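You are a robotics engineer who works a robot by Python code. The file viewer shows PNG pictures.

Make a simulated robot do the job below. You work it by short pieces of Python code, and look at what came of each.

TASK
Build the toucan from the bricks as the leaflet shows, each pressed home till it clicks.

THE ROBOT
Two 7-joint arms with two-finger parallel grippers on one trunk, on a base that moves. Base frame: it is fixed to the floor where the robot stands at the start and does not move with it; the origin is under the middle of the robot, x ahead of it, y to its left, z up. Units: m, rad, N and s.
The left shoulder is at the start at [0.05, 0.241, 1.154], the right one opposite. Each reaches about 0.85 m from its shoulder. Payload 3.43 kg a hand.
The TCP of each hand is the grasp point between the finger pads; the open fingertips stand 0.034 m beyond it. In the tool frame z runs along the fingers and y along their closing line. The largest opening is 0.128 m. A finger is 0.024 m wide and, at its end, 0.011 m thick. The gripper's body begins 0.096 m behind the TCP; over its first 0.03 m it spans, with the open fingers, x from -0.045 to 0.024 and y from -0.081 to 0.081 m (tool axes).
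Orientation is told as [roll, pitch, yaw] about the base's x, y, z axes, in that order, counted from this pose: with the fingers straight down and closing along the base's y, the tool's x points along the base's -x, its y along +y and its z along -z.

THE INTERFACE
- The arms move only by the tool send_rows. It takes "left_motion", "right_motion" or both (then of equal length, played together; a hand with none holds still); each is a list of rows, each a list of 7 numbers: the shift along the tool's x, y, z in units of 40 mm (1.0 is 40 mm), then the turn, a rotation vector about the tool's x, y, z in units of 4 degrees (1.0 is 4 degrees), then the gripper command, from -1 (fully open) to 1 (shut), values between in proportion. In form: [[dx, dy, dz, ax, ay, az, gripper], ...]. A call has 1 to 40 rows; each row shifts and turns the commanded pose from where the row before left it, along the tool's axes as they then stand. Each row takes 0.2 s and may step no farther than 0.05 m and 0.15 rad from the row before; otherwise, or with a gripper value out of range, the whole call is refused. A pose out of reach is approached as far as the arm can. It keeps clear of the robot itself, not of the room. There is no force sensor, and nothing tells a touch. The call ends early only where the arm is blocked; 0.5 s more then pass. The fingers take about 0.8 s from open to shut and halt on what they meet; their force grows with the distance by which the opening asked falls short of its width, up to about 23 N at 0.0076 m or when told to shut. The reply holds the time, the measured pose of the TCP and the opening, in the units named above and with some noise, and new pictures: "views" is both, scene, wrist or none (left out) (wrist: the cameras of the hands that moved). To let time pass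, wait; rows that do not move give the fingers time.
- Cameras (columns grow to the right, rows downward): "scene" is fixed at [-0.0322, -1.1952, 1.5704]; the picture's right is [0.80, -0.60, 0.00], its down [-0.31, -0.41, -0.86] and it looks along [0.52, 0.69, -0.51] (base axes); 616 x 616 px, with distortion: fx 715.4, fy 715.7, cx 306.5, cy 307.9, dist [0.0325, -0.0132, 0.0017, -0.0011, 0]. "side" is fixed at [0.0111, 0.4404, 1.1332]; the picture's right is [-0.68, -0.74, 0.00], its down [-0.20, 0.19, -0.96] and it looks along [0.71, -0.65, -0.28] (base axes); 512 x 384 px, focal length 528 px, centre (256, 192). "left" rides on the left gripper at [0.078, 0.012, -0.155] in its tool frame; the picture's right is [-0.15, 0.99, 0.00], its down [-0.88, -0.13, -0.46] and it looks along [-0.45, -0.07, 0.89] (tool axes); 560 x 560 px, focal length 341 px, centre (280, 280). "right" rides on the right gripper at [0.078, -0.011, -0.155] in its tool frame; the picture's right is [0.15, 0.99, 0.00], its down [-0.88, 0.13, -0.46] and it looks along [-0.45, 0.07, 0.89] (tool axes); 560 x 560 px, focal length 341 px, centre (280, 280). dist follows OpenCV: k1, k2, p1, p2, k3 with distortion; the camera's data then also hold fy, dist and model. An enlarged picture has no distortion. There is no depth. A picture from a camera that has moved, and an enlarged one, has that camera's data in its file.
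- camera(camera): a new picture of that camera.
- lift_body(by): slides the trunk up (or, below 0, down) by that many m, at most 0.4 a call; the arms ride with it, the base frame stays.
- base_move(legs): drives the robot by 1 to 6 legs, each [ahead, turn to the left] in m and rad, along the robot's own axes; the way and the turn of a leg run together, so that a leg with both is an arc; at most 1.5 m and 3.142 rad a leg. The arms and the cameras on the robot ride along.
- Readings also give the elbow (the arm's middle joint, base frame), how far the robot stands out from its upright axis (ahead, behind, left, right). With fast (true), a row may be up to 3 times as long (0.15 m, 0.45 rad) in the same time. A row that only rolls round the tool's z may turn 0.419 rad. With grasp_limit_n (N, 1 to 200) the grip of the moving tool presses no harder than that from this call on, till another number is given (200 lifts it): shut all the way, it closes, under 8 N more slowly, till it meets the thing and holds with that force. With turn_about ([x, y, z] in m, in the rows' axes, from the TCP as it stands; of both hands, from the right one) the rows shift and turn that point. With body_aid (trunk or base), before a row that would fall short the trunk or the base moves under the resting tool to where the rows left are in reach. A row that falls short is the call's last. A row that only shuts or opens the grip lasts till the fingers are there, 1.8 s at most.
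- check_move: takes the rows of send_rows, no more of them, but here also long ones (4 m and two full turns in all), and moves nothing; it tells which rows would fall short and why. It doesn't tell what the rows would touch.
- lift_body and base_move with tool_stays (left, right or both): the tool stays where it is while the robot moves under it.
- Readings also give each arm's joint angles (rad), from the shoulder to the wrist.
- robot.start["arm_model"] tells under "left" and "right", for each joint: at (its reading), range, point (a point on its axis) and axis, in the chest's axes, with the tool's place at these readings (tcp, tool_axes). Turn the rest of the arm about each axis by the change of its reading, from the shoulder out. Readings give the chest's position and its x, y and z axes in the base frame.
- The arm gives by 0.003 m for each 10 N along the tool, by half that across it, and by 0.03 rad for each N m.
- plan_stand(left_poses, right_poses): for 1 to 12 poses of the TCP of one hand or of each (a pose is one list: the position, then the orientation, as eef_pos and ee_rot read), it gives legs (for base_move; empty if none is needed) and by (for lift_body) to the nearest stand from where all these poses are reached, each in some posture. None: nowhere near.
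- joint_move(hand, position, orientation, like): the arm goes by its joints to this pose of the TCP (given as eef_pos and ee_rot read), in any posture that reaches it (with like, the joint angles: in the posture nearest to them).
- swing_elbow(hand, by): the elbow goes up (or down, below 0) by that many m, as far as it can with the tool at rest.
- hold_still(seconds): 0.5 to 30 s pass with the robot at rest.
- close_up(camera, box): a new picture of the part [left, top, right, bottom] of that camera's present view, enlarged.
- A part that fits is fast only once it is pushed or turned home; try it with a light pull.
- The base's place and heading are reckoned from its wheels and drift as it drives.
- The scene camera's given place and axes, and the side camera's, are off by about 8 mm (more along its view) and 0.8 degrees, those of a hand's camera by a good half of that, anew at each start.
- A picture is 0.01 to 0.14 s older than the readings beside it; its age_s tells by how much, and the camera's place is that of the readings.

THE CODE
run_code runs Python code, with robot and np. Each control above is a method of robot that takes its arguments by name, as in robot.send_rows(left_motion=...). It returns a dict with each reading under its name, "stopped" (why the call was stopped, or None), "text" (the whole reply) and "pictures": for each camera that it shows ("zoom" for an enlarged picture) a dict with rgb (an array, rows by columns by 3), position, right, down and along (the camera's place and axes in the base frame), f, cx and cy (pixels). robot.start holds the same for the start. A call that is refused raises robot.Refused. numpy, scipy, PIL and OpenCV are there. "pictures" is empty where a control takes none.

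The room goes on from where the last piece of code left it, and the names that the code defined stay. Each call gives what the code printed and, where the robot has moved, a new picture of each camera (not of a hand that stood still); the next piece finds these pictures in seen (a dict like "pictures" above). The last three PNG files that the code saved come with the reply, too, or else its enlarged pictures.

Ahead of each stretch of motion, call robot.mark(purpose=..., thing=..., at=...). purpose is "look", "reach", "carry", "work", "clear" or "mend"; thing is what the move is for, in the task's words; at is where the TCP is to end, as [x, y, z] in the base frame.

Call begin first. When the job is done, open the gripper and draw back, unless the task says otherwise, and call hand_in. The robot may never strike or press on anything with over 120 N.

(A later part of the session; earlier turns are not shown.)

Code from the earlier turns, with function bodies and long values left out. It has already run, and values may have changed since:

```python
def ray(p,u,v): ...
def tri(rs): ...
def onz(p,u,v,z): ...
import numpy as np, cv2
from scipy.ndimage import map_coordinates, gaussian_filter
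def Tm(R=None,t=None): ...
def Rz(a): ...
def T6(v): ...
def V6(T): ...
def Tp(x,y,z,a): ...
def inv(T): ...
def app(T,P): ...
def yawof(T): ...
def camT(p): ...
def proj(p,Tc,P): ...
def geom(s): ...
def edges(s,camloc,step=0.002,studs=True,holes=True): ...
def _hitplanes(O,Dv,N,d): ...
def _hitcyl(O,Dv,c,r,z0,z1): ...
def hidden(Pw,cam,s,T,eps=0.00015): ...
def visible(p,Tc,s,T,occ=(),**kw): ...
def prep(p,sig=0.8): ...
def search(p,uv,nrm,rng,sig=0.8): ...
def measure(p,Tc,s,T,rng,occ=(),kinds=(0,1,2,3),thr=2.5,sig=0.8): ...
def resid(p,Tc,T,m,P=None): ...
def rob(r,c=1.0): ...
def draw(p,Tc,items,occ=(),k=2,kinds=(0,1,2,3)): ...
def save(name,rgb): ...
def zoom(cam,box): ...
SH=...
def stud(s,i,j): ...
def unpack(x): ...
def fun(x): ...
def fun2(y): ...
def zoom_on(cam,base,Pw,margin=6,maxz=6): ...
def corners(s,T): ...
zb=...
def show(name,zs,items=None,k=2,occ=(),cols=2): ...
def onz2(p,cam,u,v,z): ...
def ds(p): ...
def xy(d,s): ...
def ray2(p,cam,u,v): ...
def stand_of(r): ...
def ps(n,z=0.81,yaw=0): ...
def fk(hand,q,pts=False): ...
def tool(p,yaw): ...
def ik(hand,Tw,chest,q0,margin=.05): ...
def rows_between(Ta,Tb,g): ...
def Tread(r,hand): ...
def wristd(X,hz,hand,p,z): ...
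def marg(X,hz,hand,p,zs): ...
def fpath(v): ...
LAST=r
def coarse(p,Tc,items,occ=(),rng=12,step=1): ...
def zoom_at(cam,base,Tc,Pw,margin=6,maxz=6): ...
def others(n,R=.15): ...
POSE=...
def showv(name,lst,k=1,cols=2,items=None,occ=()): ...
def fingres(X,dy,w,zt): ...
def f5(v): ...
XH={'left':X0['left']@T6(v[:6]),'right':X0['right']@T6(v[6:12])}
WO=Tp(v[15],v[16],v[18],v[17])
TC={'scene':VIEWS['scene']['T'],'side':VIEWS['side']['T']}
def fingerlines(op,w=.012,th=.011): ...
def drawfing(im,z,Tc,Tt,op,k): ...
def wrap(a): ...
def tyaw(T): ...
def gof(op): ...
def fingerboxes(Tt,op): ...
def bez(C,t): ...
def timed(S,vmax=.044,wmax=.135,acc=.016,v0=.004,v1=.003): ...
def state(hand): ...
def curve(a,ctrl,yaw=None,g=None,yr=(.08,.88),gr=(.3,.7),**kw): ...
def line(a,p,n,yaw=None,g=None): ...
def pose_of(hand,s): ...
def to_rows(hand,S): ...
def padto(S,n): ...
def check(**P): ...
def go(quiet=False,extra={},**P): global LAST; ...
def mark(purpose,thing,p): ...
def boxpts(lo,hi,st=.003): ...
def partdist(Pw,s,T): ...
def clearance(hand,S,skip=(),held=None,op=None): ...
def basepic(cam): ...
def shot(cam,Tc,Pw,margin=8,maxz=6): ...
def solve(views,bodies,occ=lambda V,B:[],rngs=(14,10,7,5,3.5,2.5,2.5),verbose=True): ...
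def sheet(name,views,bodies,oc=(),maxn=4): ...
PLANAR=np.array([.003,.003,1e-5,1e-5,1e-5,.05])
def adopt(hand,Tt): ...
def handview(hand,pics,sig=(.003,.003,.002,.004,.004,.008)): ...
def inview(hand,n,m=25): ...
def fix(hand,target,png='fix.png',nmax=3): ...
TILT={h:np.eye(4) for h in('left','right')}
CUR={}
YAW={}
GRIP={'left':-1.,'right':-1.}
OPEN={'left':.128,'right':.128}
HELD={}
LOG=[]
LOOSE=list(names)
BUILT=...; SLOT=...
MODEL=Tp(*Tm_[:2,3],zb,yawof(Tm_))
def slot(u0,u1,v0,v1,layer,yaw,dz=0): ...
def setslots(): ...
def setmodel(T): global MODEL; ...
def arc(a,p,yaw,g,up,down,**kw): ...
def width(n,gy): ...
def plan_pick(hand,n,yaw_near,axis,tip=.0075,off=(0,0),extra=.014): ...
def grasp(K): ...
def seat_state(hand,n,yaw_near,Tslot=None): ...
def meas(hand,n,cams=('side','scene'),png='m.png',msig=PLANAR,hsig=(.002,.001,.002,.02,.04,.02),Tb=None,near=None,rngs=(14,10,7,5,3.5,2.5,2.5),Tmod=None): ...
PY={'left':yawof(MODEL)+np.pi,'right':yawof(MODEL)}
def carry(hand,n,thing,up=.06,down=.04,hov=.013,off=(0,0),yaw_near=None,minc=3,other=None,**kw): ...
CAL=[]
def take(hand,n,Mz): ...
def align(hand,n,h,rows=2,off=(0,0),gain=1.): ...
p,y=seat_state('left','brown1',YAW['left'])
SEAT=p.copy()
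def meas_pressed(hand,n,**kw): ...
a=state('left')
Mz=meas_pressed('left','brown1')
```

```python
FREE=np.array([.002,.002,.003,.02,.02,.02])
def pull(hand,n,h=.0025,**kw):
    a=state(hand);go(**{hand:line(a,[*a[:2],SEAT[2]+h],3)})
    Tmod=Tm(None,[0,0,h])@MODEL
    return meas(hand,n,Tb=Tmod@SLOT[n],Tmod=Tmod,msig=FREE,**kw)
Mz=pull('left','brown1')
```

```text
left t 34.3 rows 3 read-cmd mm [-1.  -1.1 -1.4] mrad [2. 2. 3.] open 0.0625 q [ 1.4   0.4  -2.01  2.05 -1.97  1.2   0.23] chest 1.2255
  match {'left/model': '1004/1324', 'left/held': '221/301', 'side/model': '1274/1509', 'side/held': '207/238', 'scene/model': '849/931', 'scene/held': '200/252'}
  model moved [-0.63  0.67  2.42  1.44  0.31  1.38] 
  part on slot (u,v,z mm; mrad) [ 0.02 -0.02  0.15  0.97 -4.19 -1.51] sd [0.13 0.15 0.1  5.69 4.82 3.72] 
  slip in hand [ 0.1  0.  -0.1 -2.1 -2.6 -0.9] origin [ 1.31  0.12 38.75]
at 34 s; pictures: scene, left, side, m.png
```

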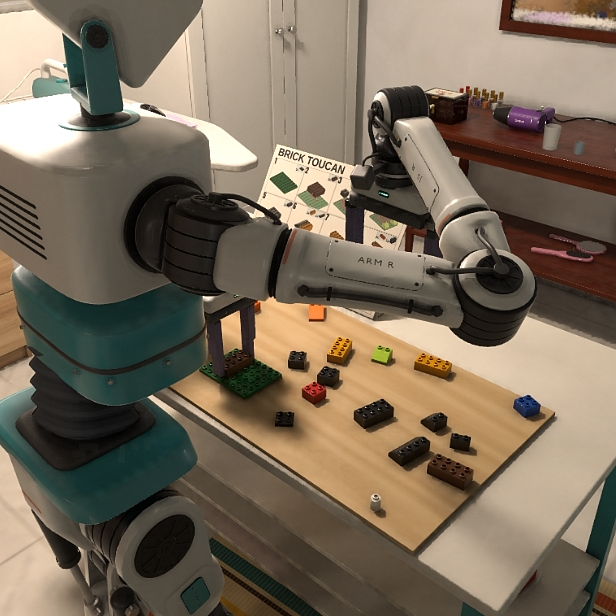

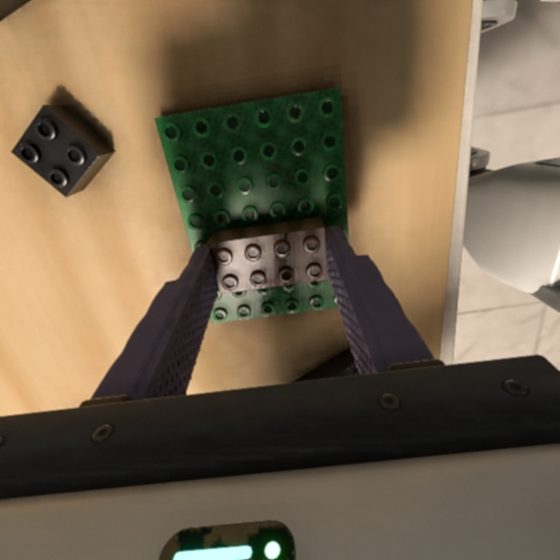

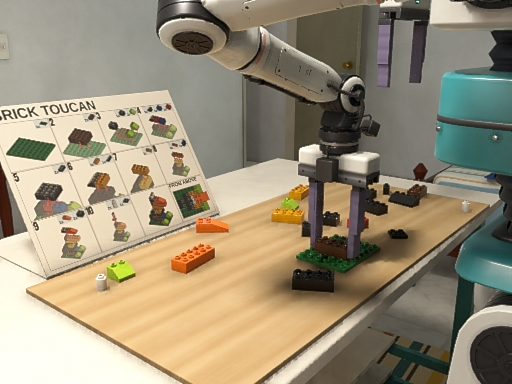

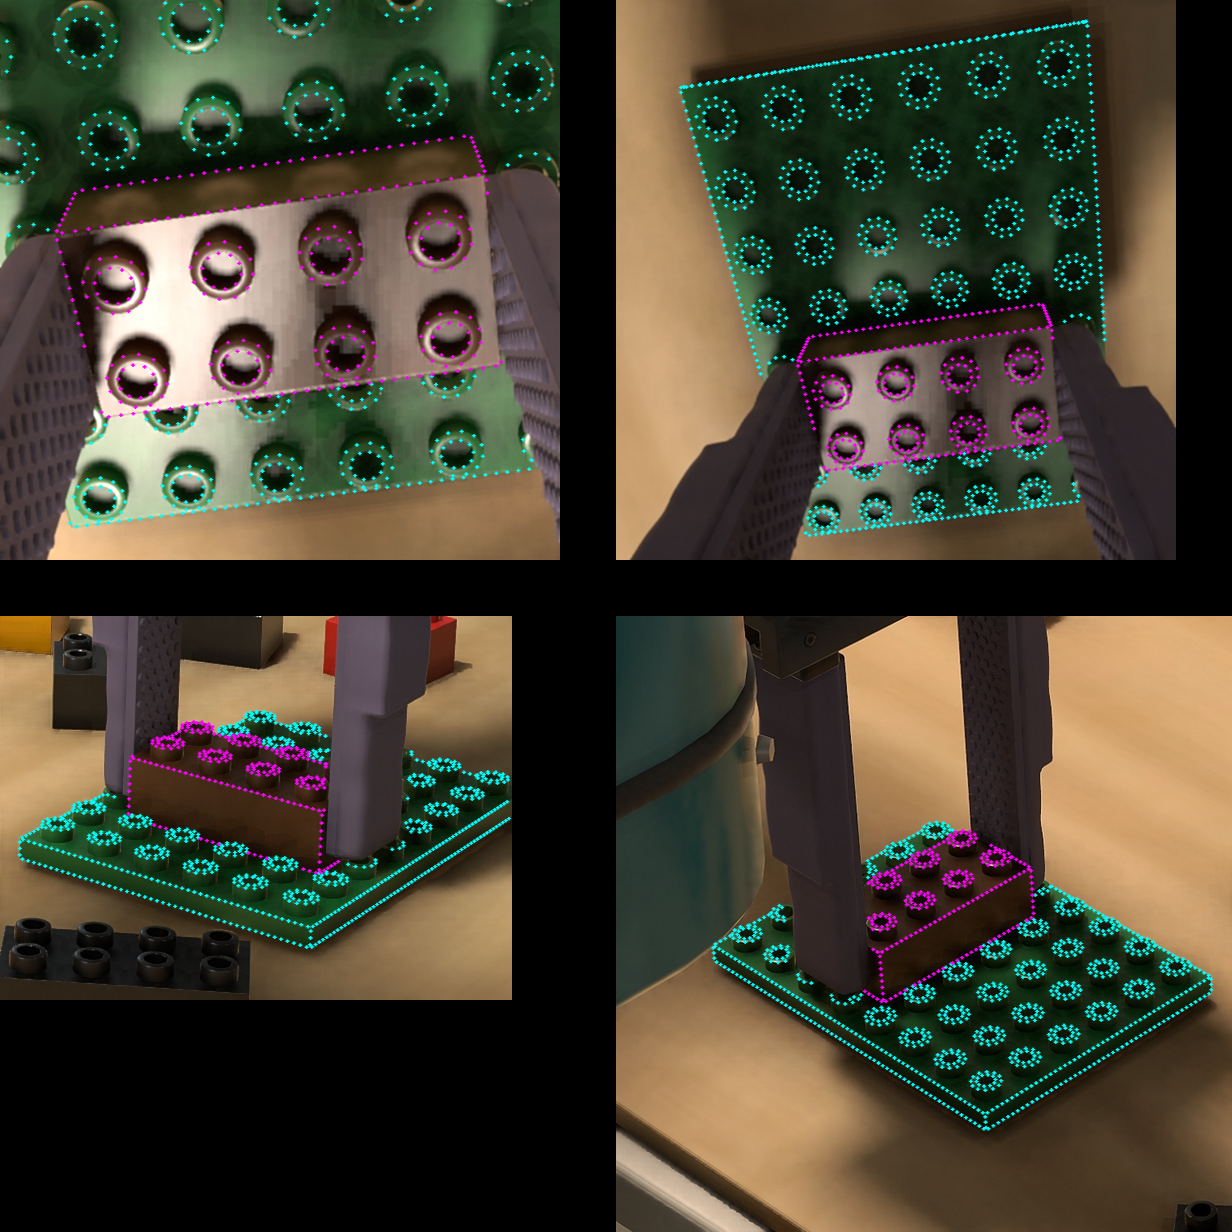

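```python
def release(hand,n,thing,Mz,extra=.010):
    CAL.append((hand,Tread(LAST,hand),Mz['Tt'].copy(),CUR[hand].copy()));adopt(hand,Mz['Tt'])
    lift=max(0,(Mz['Tb'][2,3]-(MODEL@SLOT[n])[2,3])-.00015);a=state(hand);mark('clear',thing,a[:3]-[0,0,lift])
    go(quiet=True,**{hand:line(a,a[:3]-[0,0,lift+.0002],2)})
    s_=state(hand);s_[4]=gof(OPEN[hand]+.001+extra);go(**{hand:np.array([s_])})
    BUILT.append(n);setmodel(Mz['Tm'])
release('left','brown1','brown brick',Mz)
for h,Tr_,Tt_,Tc_ in CAL: print(h,((WO@Tr_)[:3,3]-Tt_[:3,3])*1e3,wrap(tyaw(WO@Tr_)-tyaw(Tt_))*1e3)
def fix(hand,target,png='fix.png',nmax=3):
    rd=(WO@Tread(RD[hand],hand))[2,3]-ZOFF[hand];z0=.5*rd+.5*CUR[hand][2,3]
    T0=CUR[hand].copy();T0[2,3]=z0;Tc=T0@XH[hand]
    L=[target]+sorted([n for n in LOOSE if n!=target and inview(hand,n)],key=lambda n:np.linalg.norm(POSE[n][:3,3]-POSE[target][:3,3]))[:nmax]
    pics=[(shot(hand,Tc,corners(SH[n],POSE[n]),12),[n]) for n in L]
    V={hand:handview(hand,pics,sig=(.003,.003,.0003,.002,.002,.008))};B={n:dict(T=POSE[n],parts=[(SH[n],np.eye(4))]) for n in L}
    oc=lambda V,B:fingerboxes(V[hand]['T']@inv(XH[hand]),OPEN[hand])
    z=pics[0][0];b=coarse(z,Tc,[(SH[target],POSE[target])],oc(V,B),rng=54,step=2);dep=app(inv(Tc),POSE[target][:3,3])[2]
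    V[hand]['prior']=Tc.copy();V[hand]['T']=Tc@Tm(None,[-b[1]*dep/z['f'],-b[2]*dep/z['f'],0])
    solve(V,B,oc);sheet(png,V,B,oc(V,B));Tt=V[hand]['T']@inv(XH[hand]);LOG.append((hand,CUR[hand].copy(),Tt.copy(),LAST));adopt(hand,Tt);return Tt
_go=go;RD={'left':LAST,'right':LAST};ZOFF={'left':0.,'right':0.}
def go(**kw):
    r=_go(**kw);RD['left']=RD['right']=r;return r
HOV=.023
def reach_path(K,up=.06,down=.045,hov=HOV,**kw):
    a=state(K['hand']);ph=K['p']+[0,0,hov]
    if up is None: S=curve(a,[[*(a[:2]*.3+ph[:2]*.7),a[2]*.7+ph[2]*.3],ph+[0,0,down],ph],yaw=K['yaw'],g=K['g'],**kw)
    else: S=arc(a,ph,K['yaw'],K['g'],up,down,**{**dict(yr=(.2,.88),gr=(.25,.6)),**kw})
    print(K['hand'],K['n'],len(S),'turn',round(np.degrees(K['yaw']-a[3])),'path',clearance(K['hand'],S))
    s_=np.r_[K['p'],K['yaw'],K['g']];keep=CUR[K['hand']],YAW[K['hand']],GRIP[K['hand']]
    CUR[K['hand']],YAW[K['hand']],GRIP[K['hand']]=tool(K['p'],K['yaw']),K['yaw'],K['g'];print('   at grasp',clearance(K['hand'],np.array([s_])))
    CUR[K['hand']],YAW[K['hand']],GRIP[K['hand']]=keep
    return S
KL=plan_pick('left','lime1',180,0,off=(-.001,0));SL=reach_path(KL,up=.07)
KR=plan_pick('right','brown2',15,90);SR=reach_path(KR,up=None)
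print(np.degrees([KL['yaw'],KR['yaw']]),check(left=SL,right=SR))
KR2=plan_pick('right','brown2',-165,90);SR2=reach_path(KR2,up=None);print(check(left=SL,right=SR2))
```

```text
tool seen-cmd mm [-0.09 -0.19  0.06] mrad [ 1.1 -0.4  0.2]
left t 35.7 rows 1 read-cmd mm [-1.7 -0.1 -1.6] mrad [2. 4. 3.] open 0.0737 q [ 1.4   0.4  -2.02  2.04 -1.97  1.2   0.23] chest 1.2257
left [1.112  2.9651 0.7714] -3.498136027147769
left [-0.1626  0.5247 -0.1632] -4.243945394895032
left [-0.263   1.1912 -0.9404] -4.9751072312052
left [0.7475 1.0481 1.4409] -2.761957265215109
left lime1 18 turn 90 path {'plate': (0.2, 0), 'brown1': (4.9, 1), 'white1': (9.0, 18), 'lime1': (12.5, 18)}
   at grasp {'lime1': (7.3, 0), 'white1': (2.1, 0)}
right brown2 10 turn 10 path {'brown2': (12.5, 10), 'bksl4': (13.1, 10)}
   at grasp {'brown2': (7.3, 0), 'bksl4': (7.8, 0)}
[188.6292  15.6062] every row is in reach
right brown2 27 turn -170 path {'brown2': (12.5, 27), 'bksl4': (13.1, 27)}
   at grasp {'brown2': (7.3, 0), 'bksl4': (7.8, 0)}
every row is in reach
at 36 s; pictures: scene, left, side
```

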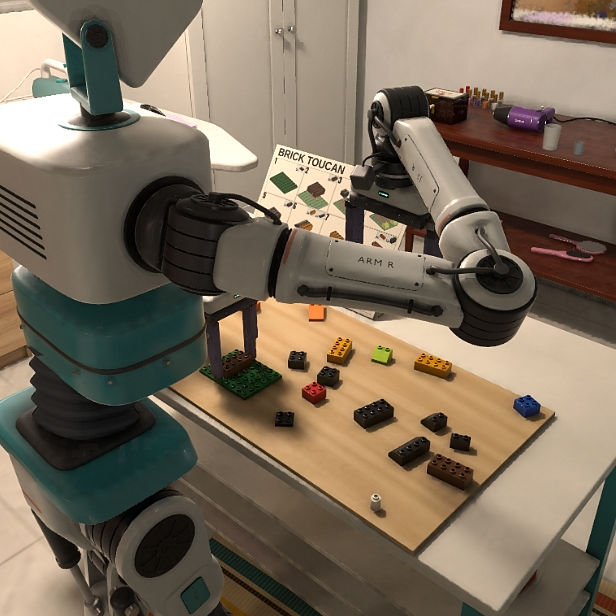

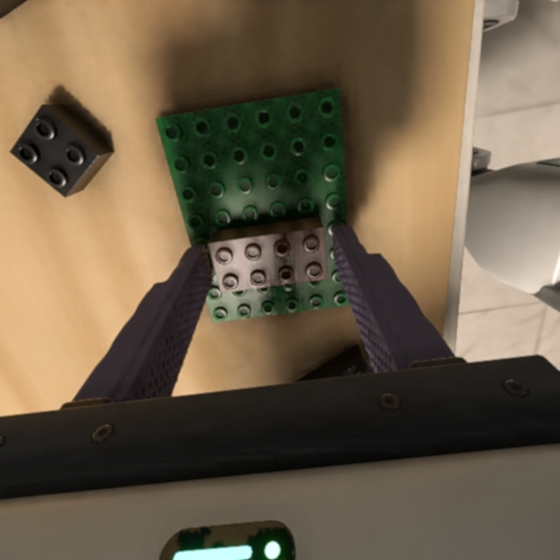

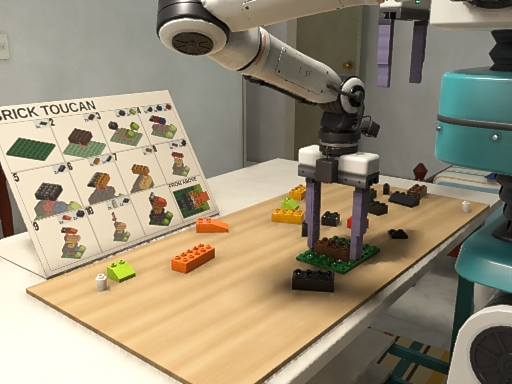

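```python
def slope_yaw(hand,n,py=None):
    py=PY[hand] if py is None else py
    return np.degrees(py+wrap(yawof(POSE[n])-yawof(MODEL@SLOT[n])))
KL=plan_pick('left','lime1',slope_yaw('left','lime1'),0,off=(-.0015,0),extra=.009);SL=reach_path(KL,up=.07,hov=.026)
ck=check(left=SL,right=SR);print(np.degrees(KL['yaw']),ck)
if 'every row' in ck:
    mark('reach','second brown brick',KR['p'])
    go(left=SL,right=SR)
    fix('right','brown2')
```

```text
left lime1 18 turn -90 path {'plate': (0.2, 0), 'brown1': (4.9, 1), 'lime1': (12.7, 18), 'white1': (12.9, 18)}
   at grasp {'lime1': (4.8, 0), 'white1': (4.6, 0)}
8.629179411826295 every row is in reach
left t 39.9 rows 18 read-cmd mm [-0.9  0.3  0.9] mrad [-4.  1. -1.] open 0.0405 q [ 1.51  0.84 -1.99  1.32 -1.49  1.11 -2.63] chest 1.2251
right t 39.9 rows 18 read-cmd mm [-2.7  0.8 -1.2] mrad [3. 1. 1.] open 0.0779 q [ 0.84  1.3  -1.25  1.91 -1.88  1.28 -2.68] chest 1.2251
  match {'right/brown2': '250/321', 'right/bk12': '110/140', 'right/bksl4': '119/160', 'right/bksl2': '100/123'}
  tool seen-cmd mm [-2.36  0.42 -0.81] mrad [-0.7  0.6  3.2]
at 40 s; pictures: scene, right, left, side, fix.png
```

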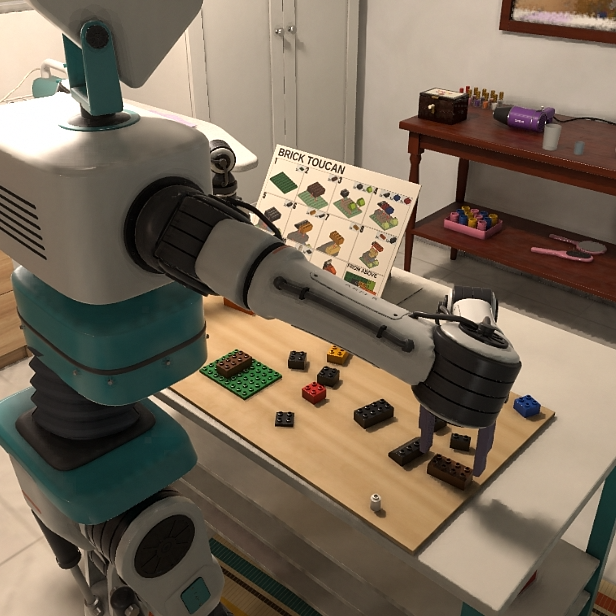

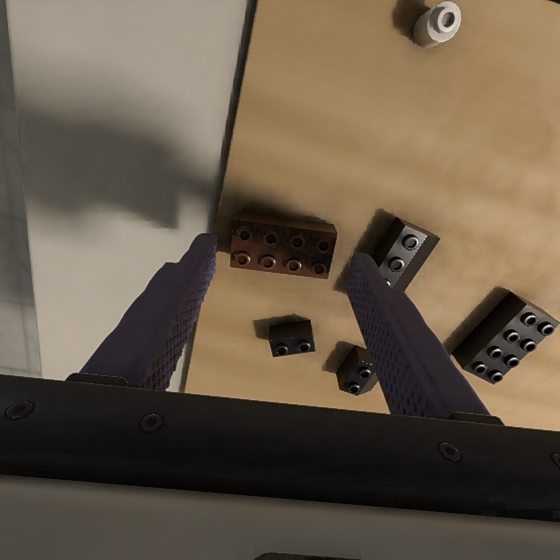

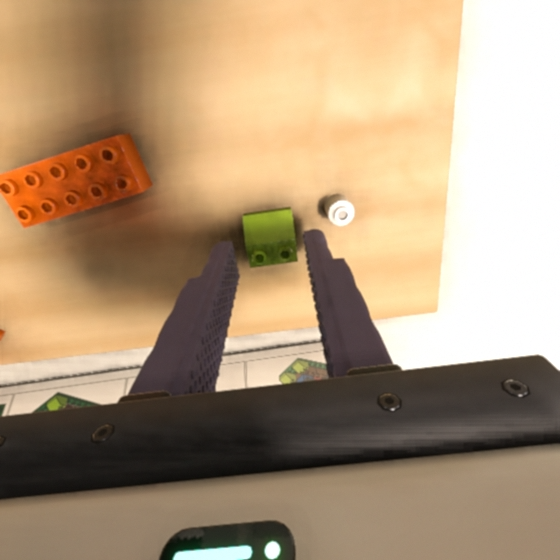

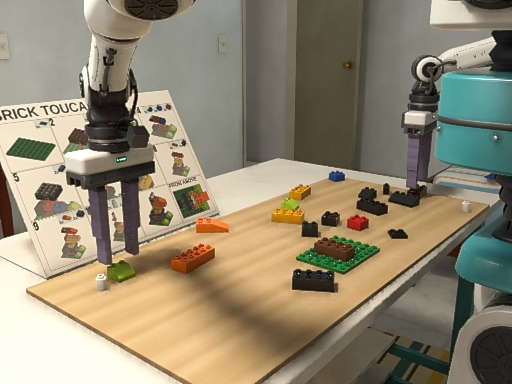

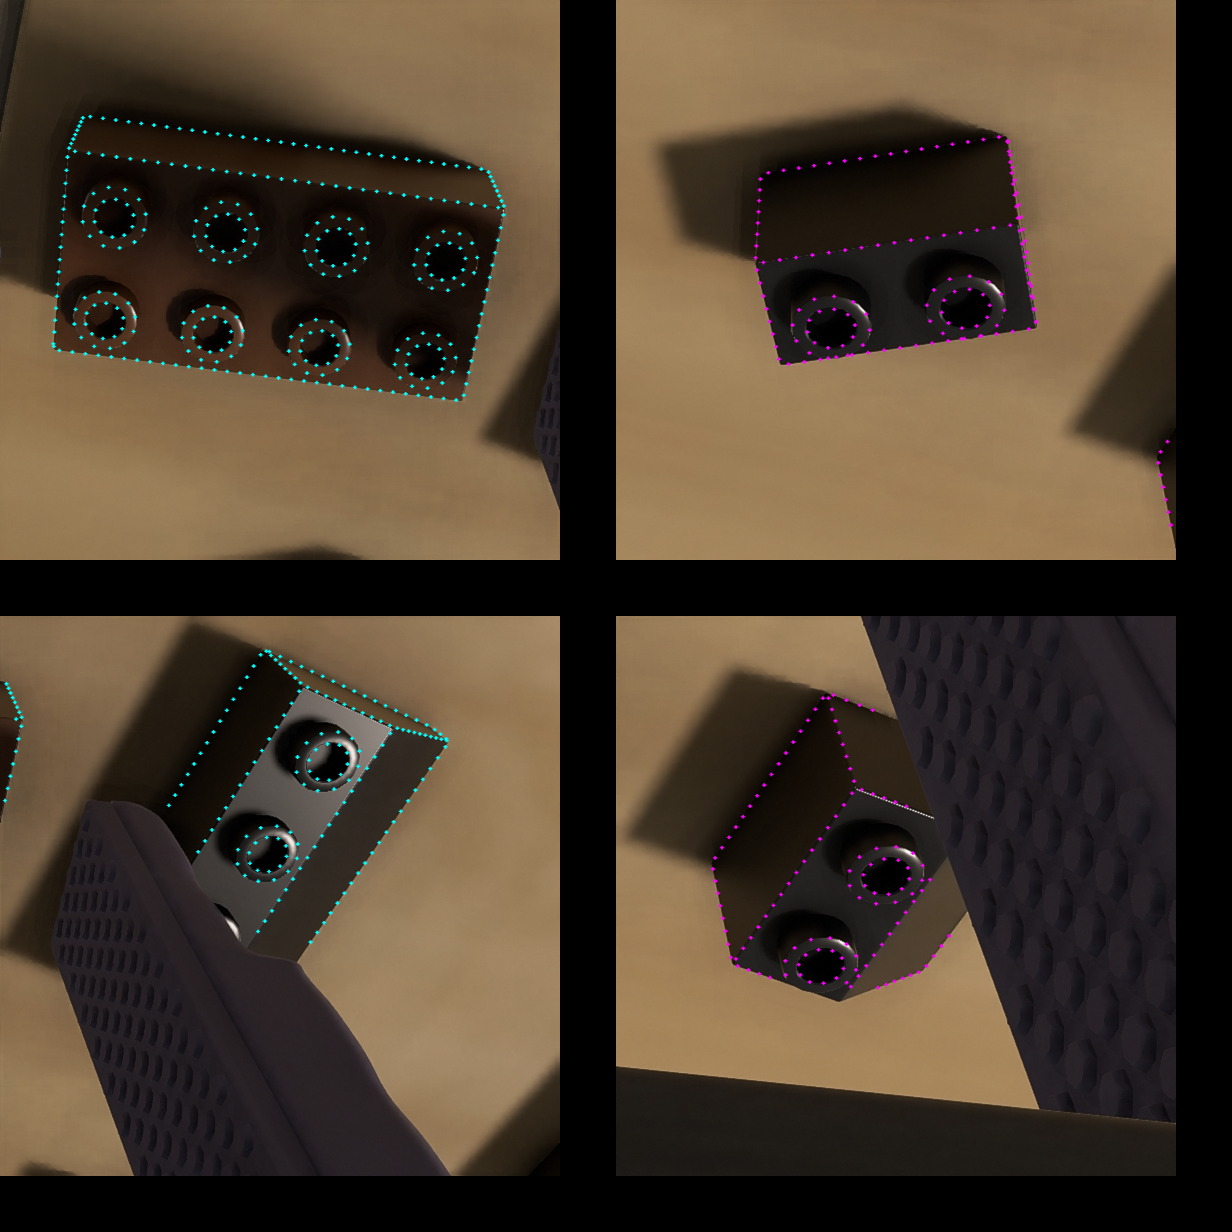

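```python
def grasp(K):
    hand,n=K['hand'],K['n'];a=state(hand)
    S=curve(a,[[*K['p'][:2],a[2]-.003],[*K['p'][:2],a[2]-.008],K['p']],yaw=K['yaw'],g=K['g'],yr=(0,.5),vmax=.012);go(quiet=True,**{hand:S})
    s_=state(hand);s_[4]=1;go(**{hand:np.array([s_])})
    H=inv(CUR[hand])@POSE[n];HELD[n]=H;LOOSE.remove(n)
    if abs(OPEN[hand]-K['w'])>.003: raise RuntimeError(f"opening {OPEN[hand]} but width {K['w']}")
grasp(KR)
carry('right','brown2','second brown brick',up=.06,down=.05,off=(.005,0))
Mz=meas('right','brown2',rngs=(22,14,10,7,5,3.5,2.5,2.5))
```

```text
right t 42.4 rows 1 read-cmd mm [-0.2  1.1 -0.3] mrad [ 4. -0. -6.] open 0.0628 q [ 0.8   1.28 -1.27  1.87 -1.92  1.22 -2.7 ] chest 1.2251
20 every row is in reach {'bksl4': (9.4, 1), 'brown1': (5.6, 19), 'plate': (8.8, 20)} turn -97
right t 46.7 rows 20 read-cmd mm [ 0.9 -3.4  0.4] mrad [-0. -2. -7.] open 0.0628 q [ 0.93  0.16 -1.49  1.83 -2.2   1.69 -0.02] chest 1.2253
  match {'right/model': '1187/1433', 'right/held': '250/308', 'side/model': '1802/1912', 'side/held': '217/230', 'scene/model': '808/870', 'scene/held': '229/253'}
  model moved [-0.47  0.37 -0.   -0.   -0.   -0.43] 
  part on slot (u,v,z mm; mrad) [ 6.52 -2.85 12.15  3.09 -3.32  4.86] sd [0.13 0.14 0.09 5.31 4.55 3.16] 
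  slip in hand [-0.6  0.3  0.2  0.6 -4.3 -0.4] origin [-0.79  0.28 41.71]
at 47 s; pictures: scene, right, side, m.png
```

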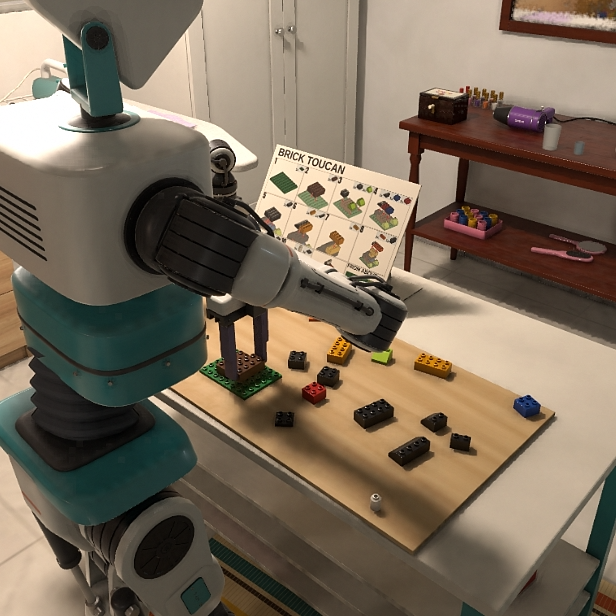

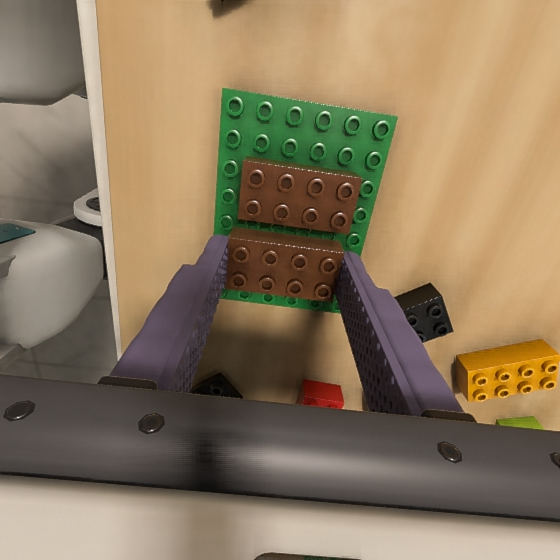

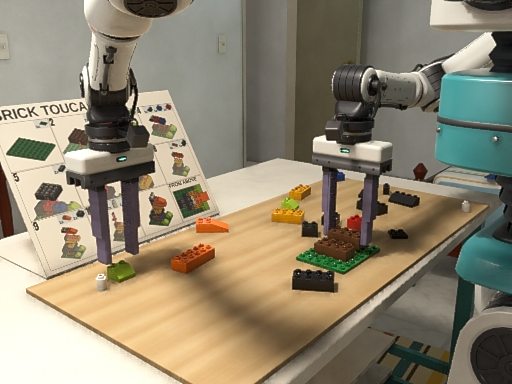

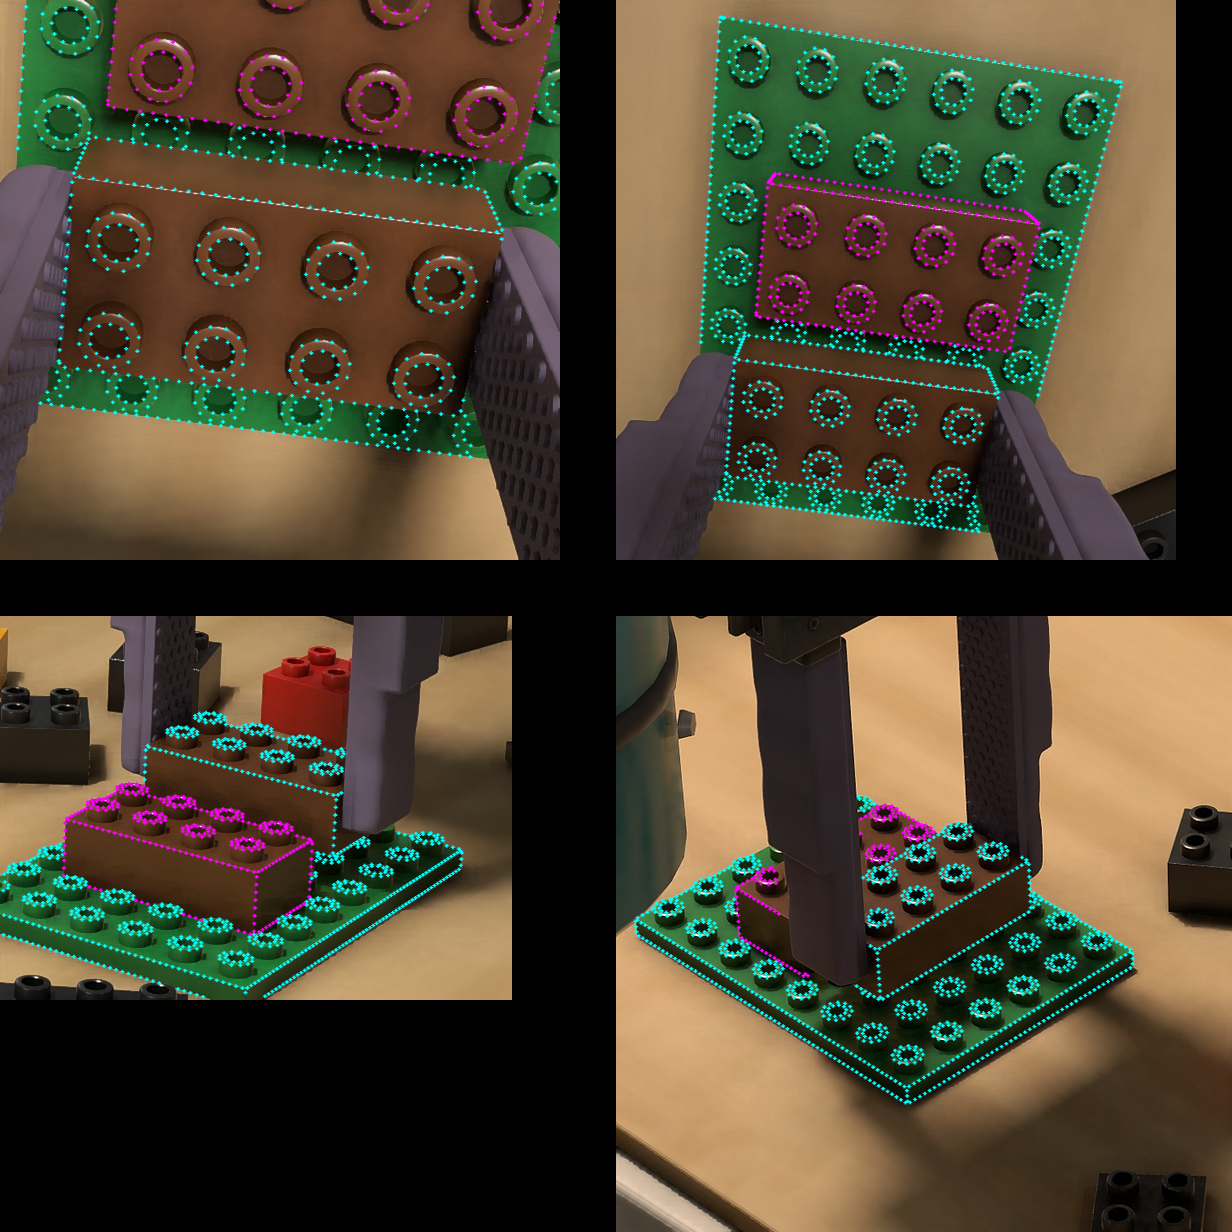

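```python
FAST=(10,7,5,3.5,2.5,2.5)
take('right','brown2',Mz);align('right','brown2',.0062,3)
Mz=meas('right','brown2',rngs=FAST)
```

```text
tool seen-cmd mm [-0.31 -2.93  0.65] mrad [-3.7  1.  -4. ]
right t 47.6 rows 3 read-cmd mm [1.6 0.9 0.8] mrad [ 0. -1.  1.] open 0.0628 q [ 0.92  0.13 -1.5   1.79 -2.21  1.68 -0.02] chest 1.2253
  match {'right/model': '1262/1470', 'right/held': '199/268', 'side/model': '1790/1890', 'side/held': '198/224', 'scene/model': '746/865', 'scene/held': '218/254'}
  model moved [ 0.08 -0.   -0.   -0.   -0.    0.2 ] 
  part on slot (u,v,z mm; mrad) [ 0.24 -0.85  5.46  3.05 -7.25 -3.34] sd [0.13 0.15 0.09 5.32 4.59 3.2 ] 
  slip in hand [ 0.   0.   0.2  3.6 -6.   0.3] origin [-0.96  0.33 41.86]
at 48 s; pictures: scene, right, side, m.png
```

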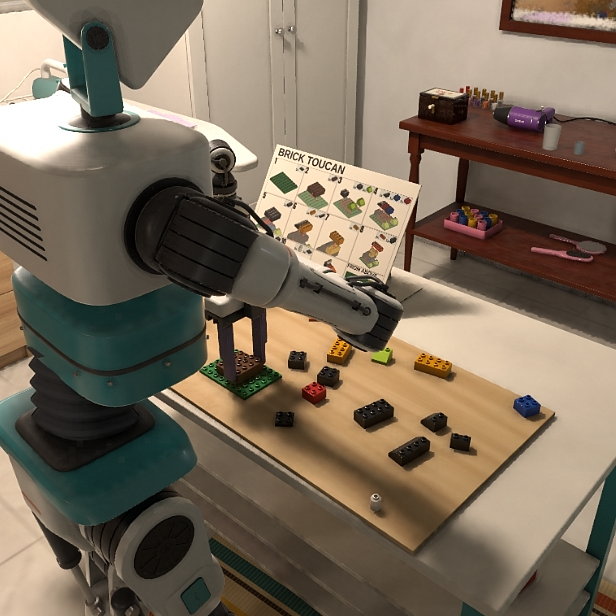

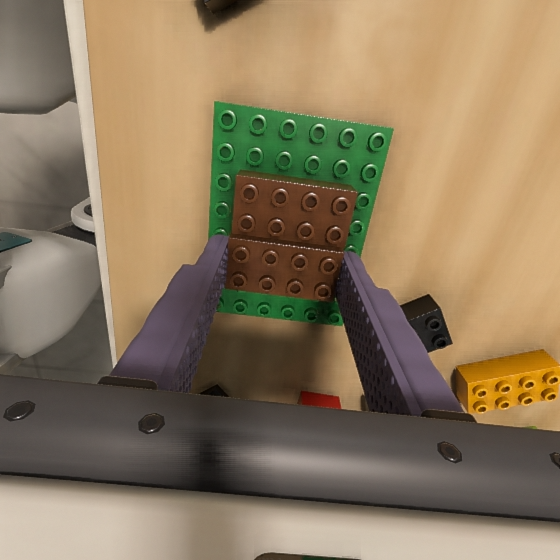

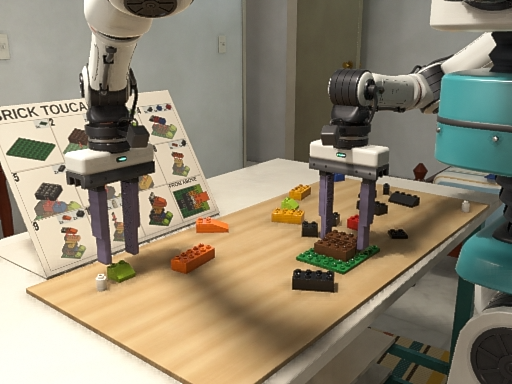

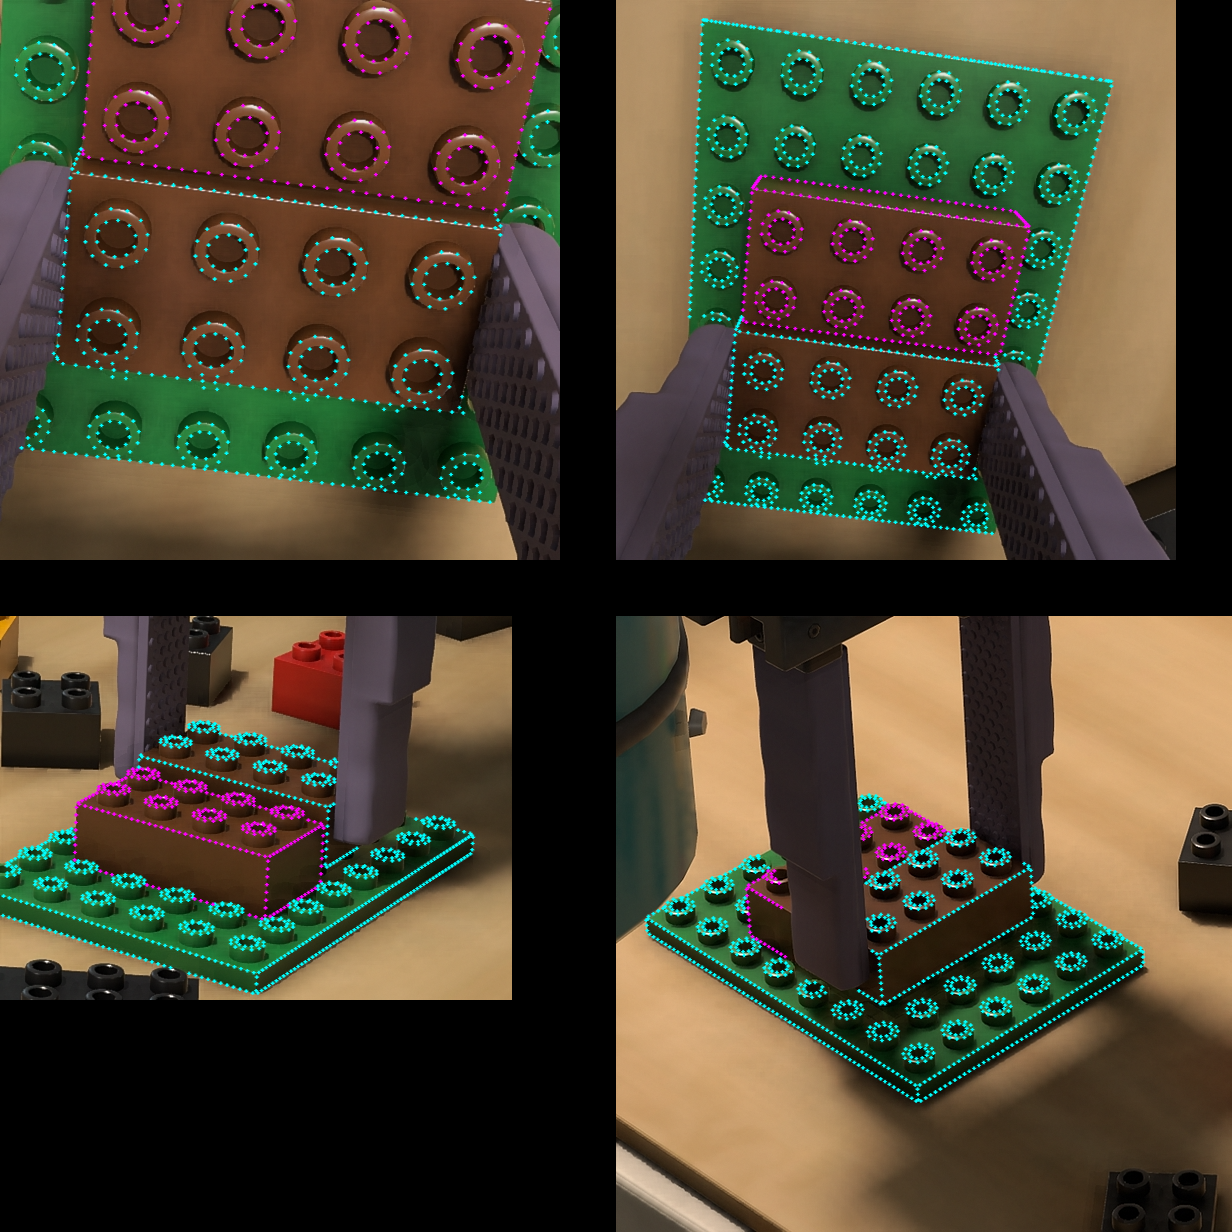

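```python
def enter(hand,n,Mz,h=.0015,**kw):
    take(hand,n,Mz);a=state(hand);p,y=seat_state(hand,n,a[3]);z0=a[2]-p[2]
    S=np.array([np.r_[p+[0,0,max(z0-.0006,.0046) if z0>.0046 else z0],y,1],np.r_[p+[0,0,.0032],y,1],np.r_[p+[0,0,h],y,1]])
    go(**{hand:S});return meas(hand,n,rngs=FAST,**kw)
def press(hand,n,thing,Mz,over=.011,**kw):
    global SEAT
    setmodel(Mz['Tm']);HELD[n]=inv(tool(Mz['Tt'][:3,3],tyaw(Mz['Tt']))@TILT[hand])@Mz['Tb']
    if Mz['rel'][2]>.0019: print('  (resting on the studs)')
    e=Mz['Tt'][:3,3]-CUR[hand][:3,3];print('  tool-cmd',(e*1e3).round(2))
    a=state(hand);SEAT=Mz['Tt'][:3,3]-[0,0,Mz['rel'][2]];mark('work',thing,SEAT)
    go(**{hand:line(a,[*a[:2],SEAT[2]-over],max(3,int(round((a[2]-SEAT[2]+over)/.003))))})
    return meas_pressed(hand,n,rngs=FAST,**kw)
def entered(Mz): return np.abs(Mz['rel'][:2]).max()<.0005 and Mz['rel'][2]<.0036
def home(Mz,tol=.00045): return np.abs(Mz['rel'][:2]).max()<.0005 and Mz['rel'][2]<tol
Mz=enter('right','brown2',Mz)
if entered(Mz):
    Mz=press('right','brown2','second brown brick',Mz)
    if home(Mz):
        setmodel(Mz['Tm']);Mz=pull('right','brown2',rngs=FAST)
```

```text
tool seen-cmd mm [-0.2  -0.89  0.58] mrad [-3.6  2.   2.8]
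right t 48.4 rows 3 read-cmd mm [ 1.   2.3 -2.3] mrad [3. 2. 1.] open 0.0628 q [ 0.92  0.14 -1.5   1.78 -2.21  1.67 -0.03] chest 1.2254
  match {'right/model': '1281/1525', 'right/held': '156/266', 'side/model': '1775/1889', 'side/held': '63/203', 'scene/model': '755/866', 'scene/held': '65/254'}
  model moved [-0.28 -0.05 -0.    0.   -0.   -2.01] 
  part on slot (u,v,z mm; mrad) [  1.7    0.47   1.88 -19.2  -27.94 -10.38] sd [0.22 0.22 0.2  8.53 9.08 4.94] 
  slip in hand [ -0.5   0.5   2.3  26.3 -24.5   9.4] origin [-2.41 -0.14 44.11]
at 48 s; pictures: scene, side, m.png
```

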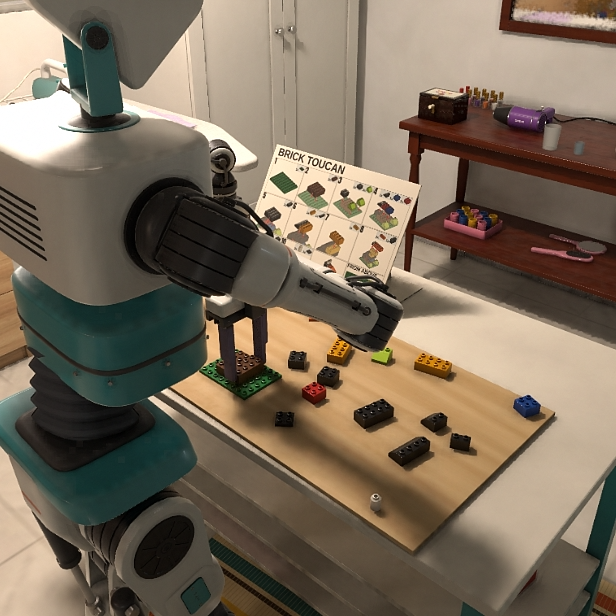

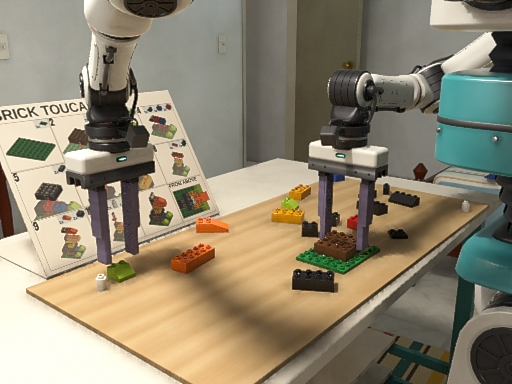

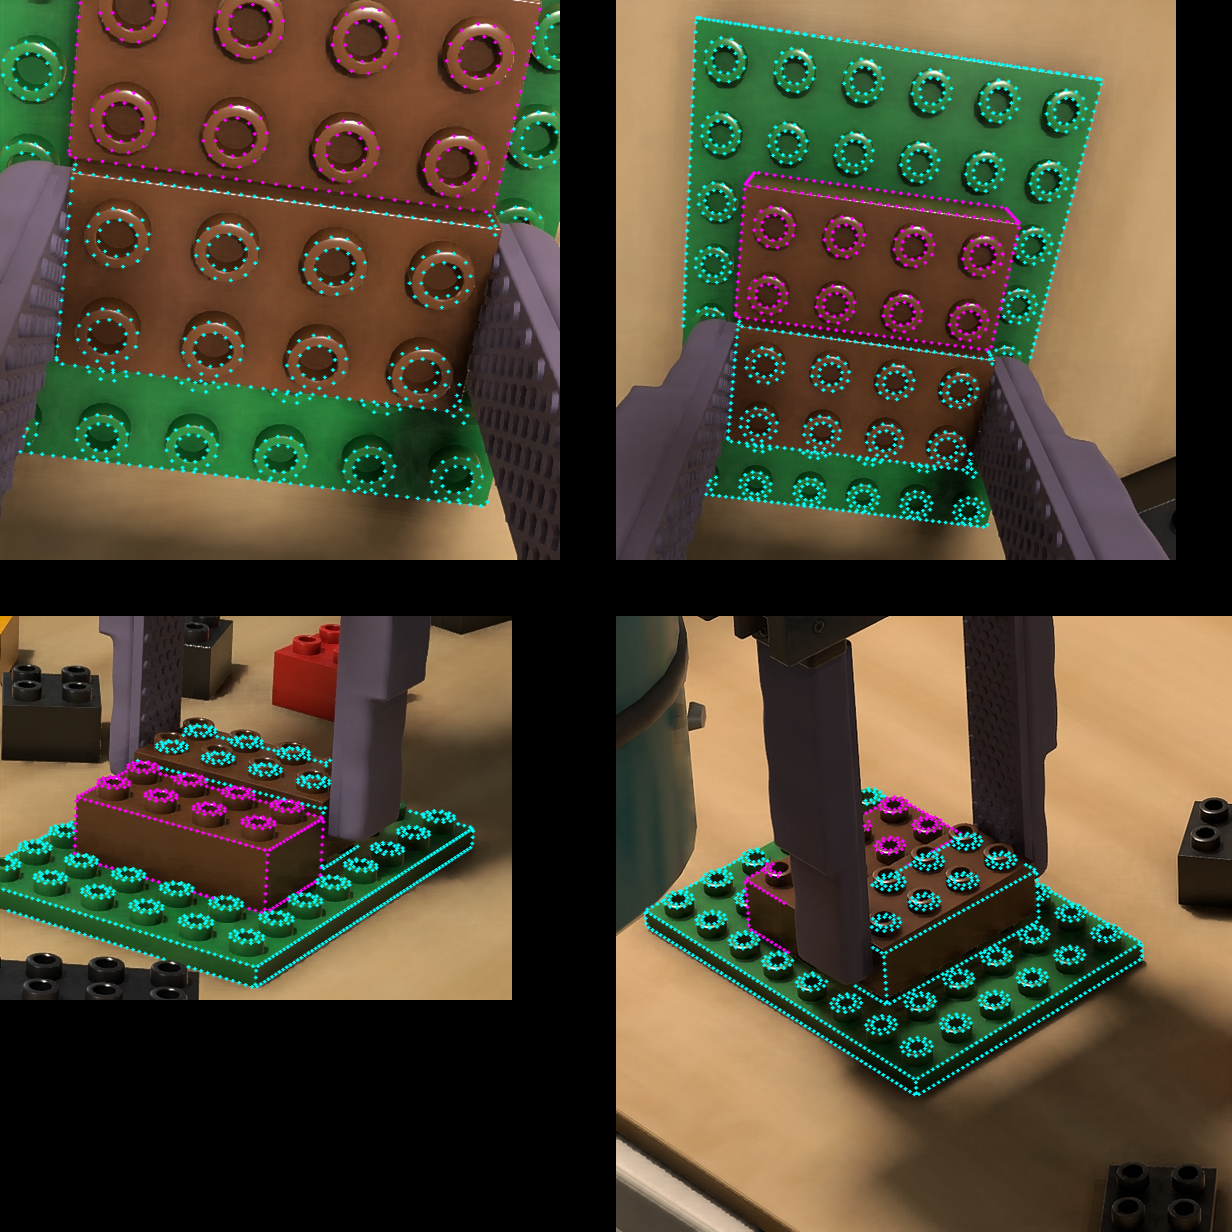

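```python
def meas(hand,n,cams=('side','scene'),png='m.png',msig=PLANAR,hsig=(.002,.002,.002,.02,.03,.02),Tb=None,rngs=None,Tmod=None,quiet=False):
    Tmod=MODEL if Tmod is None else Tmod
    T0=CUR[hand].copy();T0[2,3]=(WO@Tread(RD[hand],hand))[2,3];Tb=T0@HELD[n]
    Pb=corners(SH[n],Tb);Pm=np.vstack([corners(SH[k],Tmod@SLOT[k]) for k in BUILT]);Pn=np.vstack([Pb,Pb-[0,0,.03]]);Pn[:,2]=np.maximum(Pn[:,2],zb)
    Tc=T0@XH[hand]
    V={hand:dict(T=Tc,sig=np.array((.003,.003,.0015,.004,.004,.008)),F=inv(XH[hand]),pics=[(shot(hand,Tc,Pb,14),['held','model']),(shot(hand,Tc,np.vstack([Pm,Pb])),['model'])])}
    for c in cams:
        V[c]=dict(T=TC[c],pics=[(shot(c,TC[c],Pn,5),['held','model'])],rs=.6)
        if c=='side' or Tb[2,3]>zb+.06: V[c]['pics'].append((shot(c,TC[c],np.vstack([corners(SH['plate'],Tmod),corners(SH['plate'],Tmod)+[0,0,.02]]),5),['model']))
    B={'model':dict(T=Tmod.copy(),parts=[(SH[k],SLOT[k]) for k in BUILT],sig=np.array(msig))}
    def oc(V,B):
        o=sum([fingerboxes(V[h]['T']@inv(XH[h]) if h in V else CUR[h],OPEN[h]) for h in('left','right')],[])+[(SH[k],POSE[k]) for k in LOOSE if np.linalg.norm(POSE[k][:2,3]-MODEL[:2,3])<.17]
        if 'held' not in B: o.append((SH[n],V[hand]['T']@inv(XH[hand])@HELD[n]))
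        return o
    # 1: the hand against the model
    z=V[hand]['pics'][1][0];items=[(SH[k],Tmod@SLOT[k]) for k in BUILT];b=coarse(z,Tc,items,oc(V,B),rng=20,step=1.5);dep=app(inv(Tc),(Tmod@SLOT[n])[:3,3])[2]+.01
    V[hand]['prior']=Tc.copy();V[hand]['T']=Tc@Tm(None,[-b[1]*dep/z['f'],-b[2]*dep/z['f'],0])
    solve(V,B,oc,(9,6,4),verbose=False)
    # 2: the held part, first by the hand's camera, then along its ray by the fixed ones
    Tc=V[hand]['T'];Tb=Tc@inv(XH[hand])@HELD[n];z=V[hand]['pics'][0][0];fo=[o for o in oc(V,{'held':0})]+[(SH[k],B['model']['T']@SLOT[k]) for k in BUILT]
    b=coarse(z,Tc,[(SH[n],Tb)],fo,rng=18,step=1);dep=app(inv(Tc),Tb[:3,3])[2]
    Tb1=Tm(None,Tc[:3,:3]@[b[1]*dep/z['f'],b[2]*dep/z['f'],0])@Tb
    ray_=app(Tb1,[0,0,geom(SH[n])[2]])-Tc[:3,3];ray_/=np.linalg.norm(ray_);sc=[]
    dd=np.arange(-.004,.00401,.0004)
    for d in dd: sc.append(sum(edgescore(V[c]['pics'][0][0],TC[c],SH[n],Tm(None,ray_*d)@Tb1,fo) for c in cams)*np.exp(-.5*(d/.008)**2))
    Tb1=Tm(None,ray_*dd[int(np.argmax(sc))])@Tb1
    B['held']=dict(T=Tb1,prior=Tb,parts=[(SH[n],np.eye(4))],sig=np.array(hsig)*[1,1,1,1,1,1e-3 if SH[n][2]=='round' else 1])
    solve(V,B,oc,(7,5,3.5,2.5,2.5))
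    sheet(png,{k:dict(T=v['T'],pics=v['pics'][:2 if k==hand else 1]) for k,v in V.items()},B,oc(V,B))
    Tt=V[hand]['T']@inv(XH[hand]);Tb2=B['held']['T'];Tm2=B['model']['T']
    rel=V6(inv(Tp(*SLOT[n][:3,3],0))@inv(Tm2)@Tb2@Tm(SLOT[n][:3,:3].T))
    print('  model moved',(V6(inv(MODEL)@Tm2)*1e3).round(2),'\n  PART ON SLOT (u,v,z mm; mrad)',(rel*1e3).round(2),'\n  slip in hand',(V6(inv(Tt)@Tb2@inv(HELD[n]))*1e3).round(1),'origin',((inv(Tt)@Tb2)[:3,3]*1e3).round(2),'tool-cmd',((Tt[:3,3]-CUR[hand][:3,3])*1e3).round(2))
    return dict(Tt=Tt,Tb=Tb2,Tm=Tm2,rel=rel,V=V,B=B)
def edgescore(p,Tc,s,T,occ):
    P,D,K,ok=visible(p,Tc,s,T,occ);ok&=np.isin(K,(0,1,2,3))
    if ok.sum()<5: return 0
    uv=proj(p,Tc,app(T,P[ok]));d=proj(p,Tc,app(T,P[ok]+D[ok]*1e-4))-uv;d/=np.linalg.norm(d,axis=1)[:,None]+1e-12;nn=np.c_[-d[:,1],d[:,0]];g=0
    for im in prep(p,1.0):
        f=lambda X:map_coordinates(im,[X[:,1]-.5,X[:,0]-.5],order=1,mode='nearest')
        g=g+(f(uv+nn*.5)-f(uv-nn*.5))**2
    return np.minimum(np.sqrt(g),14).mean()
def meas_pressed(hand,n,**kw): return meas(hand,n,**kw)
Mz=meas('right','brown2')
```

```text
match {'right/model': '1274/1521', 'right/held': '200/265', 'side/model': '1783/1888', 'side/held': '199/214', 'scene/model': '794/855', 'scene/held': '223/255'}
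  model moved [-0.36 -0.03 -0.   -0.   -0.   -2.02] 
  PART ON SLOT (u,v,z mm; mrad) [ 0.17  0.9   4.3   3.84 -4.01 -0.79] 
  slip in hand [ 0.  -0.  -0.1  3.4 -0.7 -0.2] origin [-0.9   0.29 41.75] tool-cmd [0.83 0.17 2.69]
at 48 s; pictures: m.png
```

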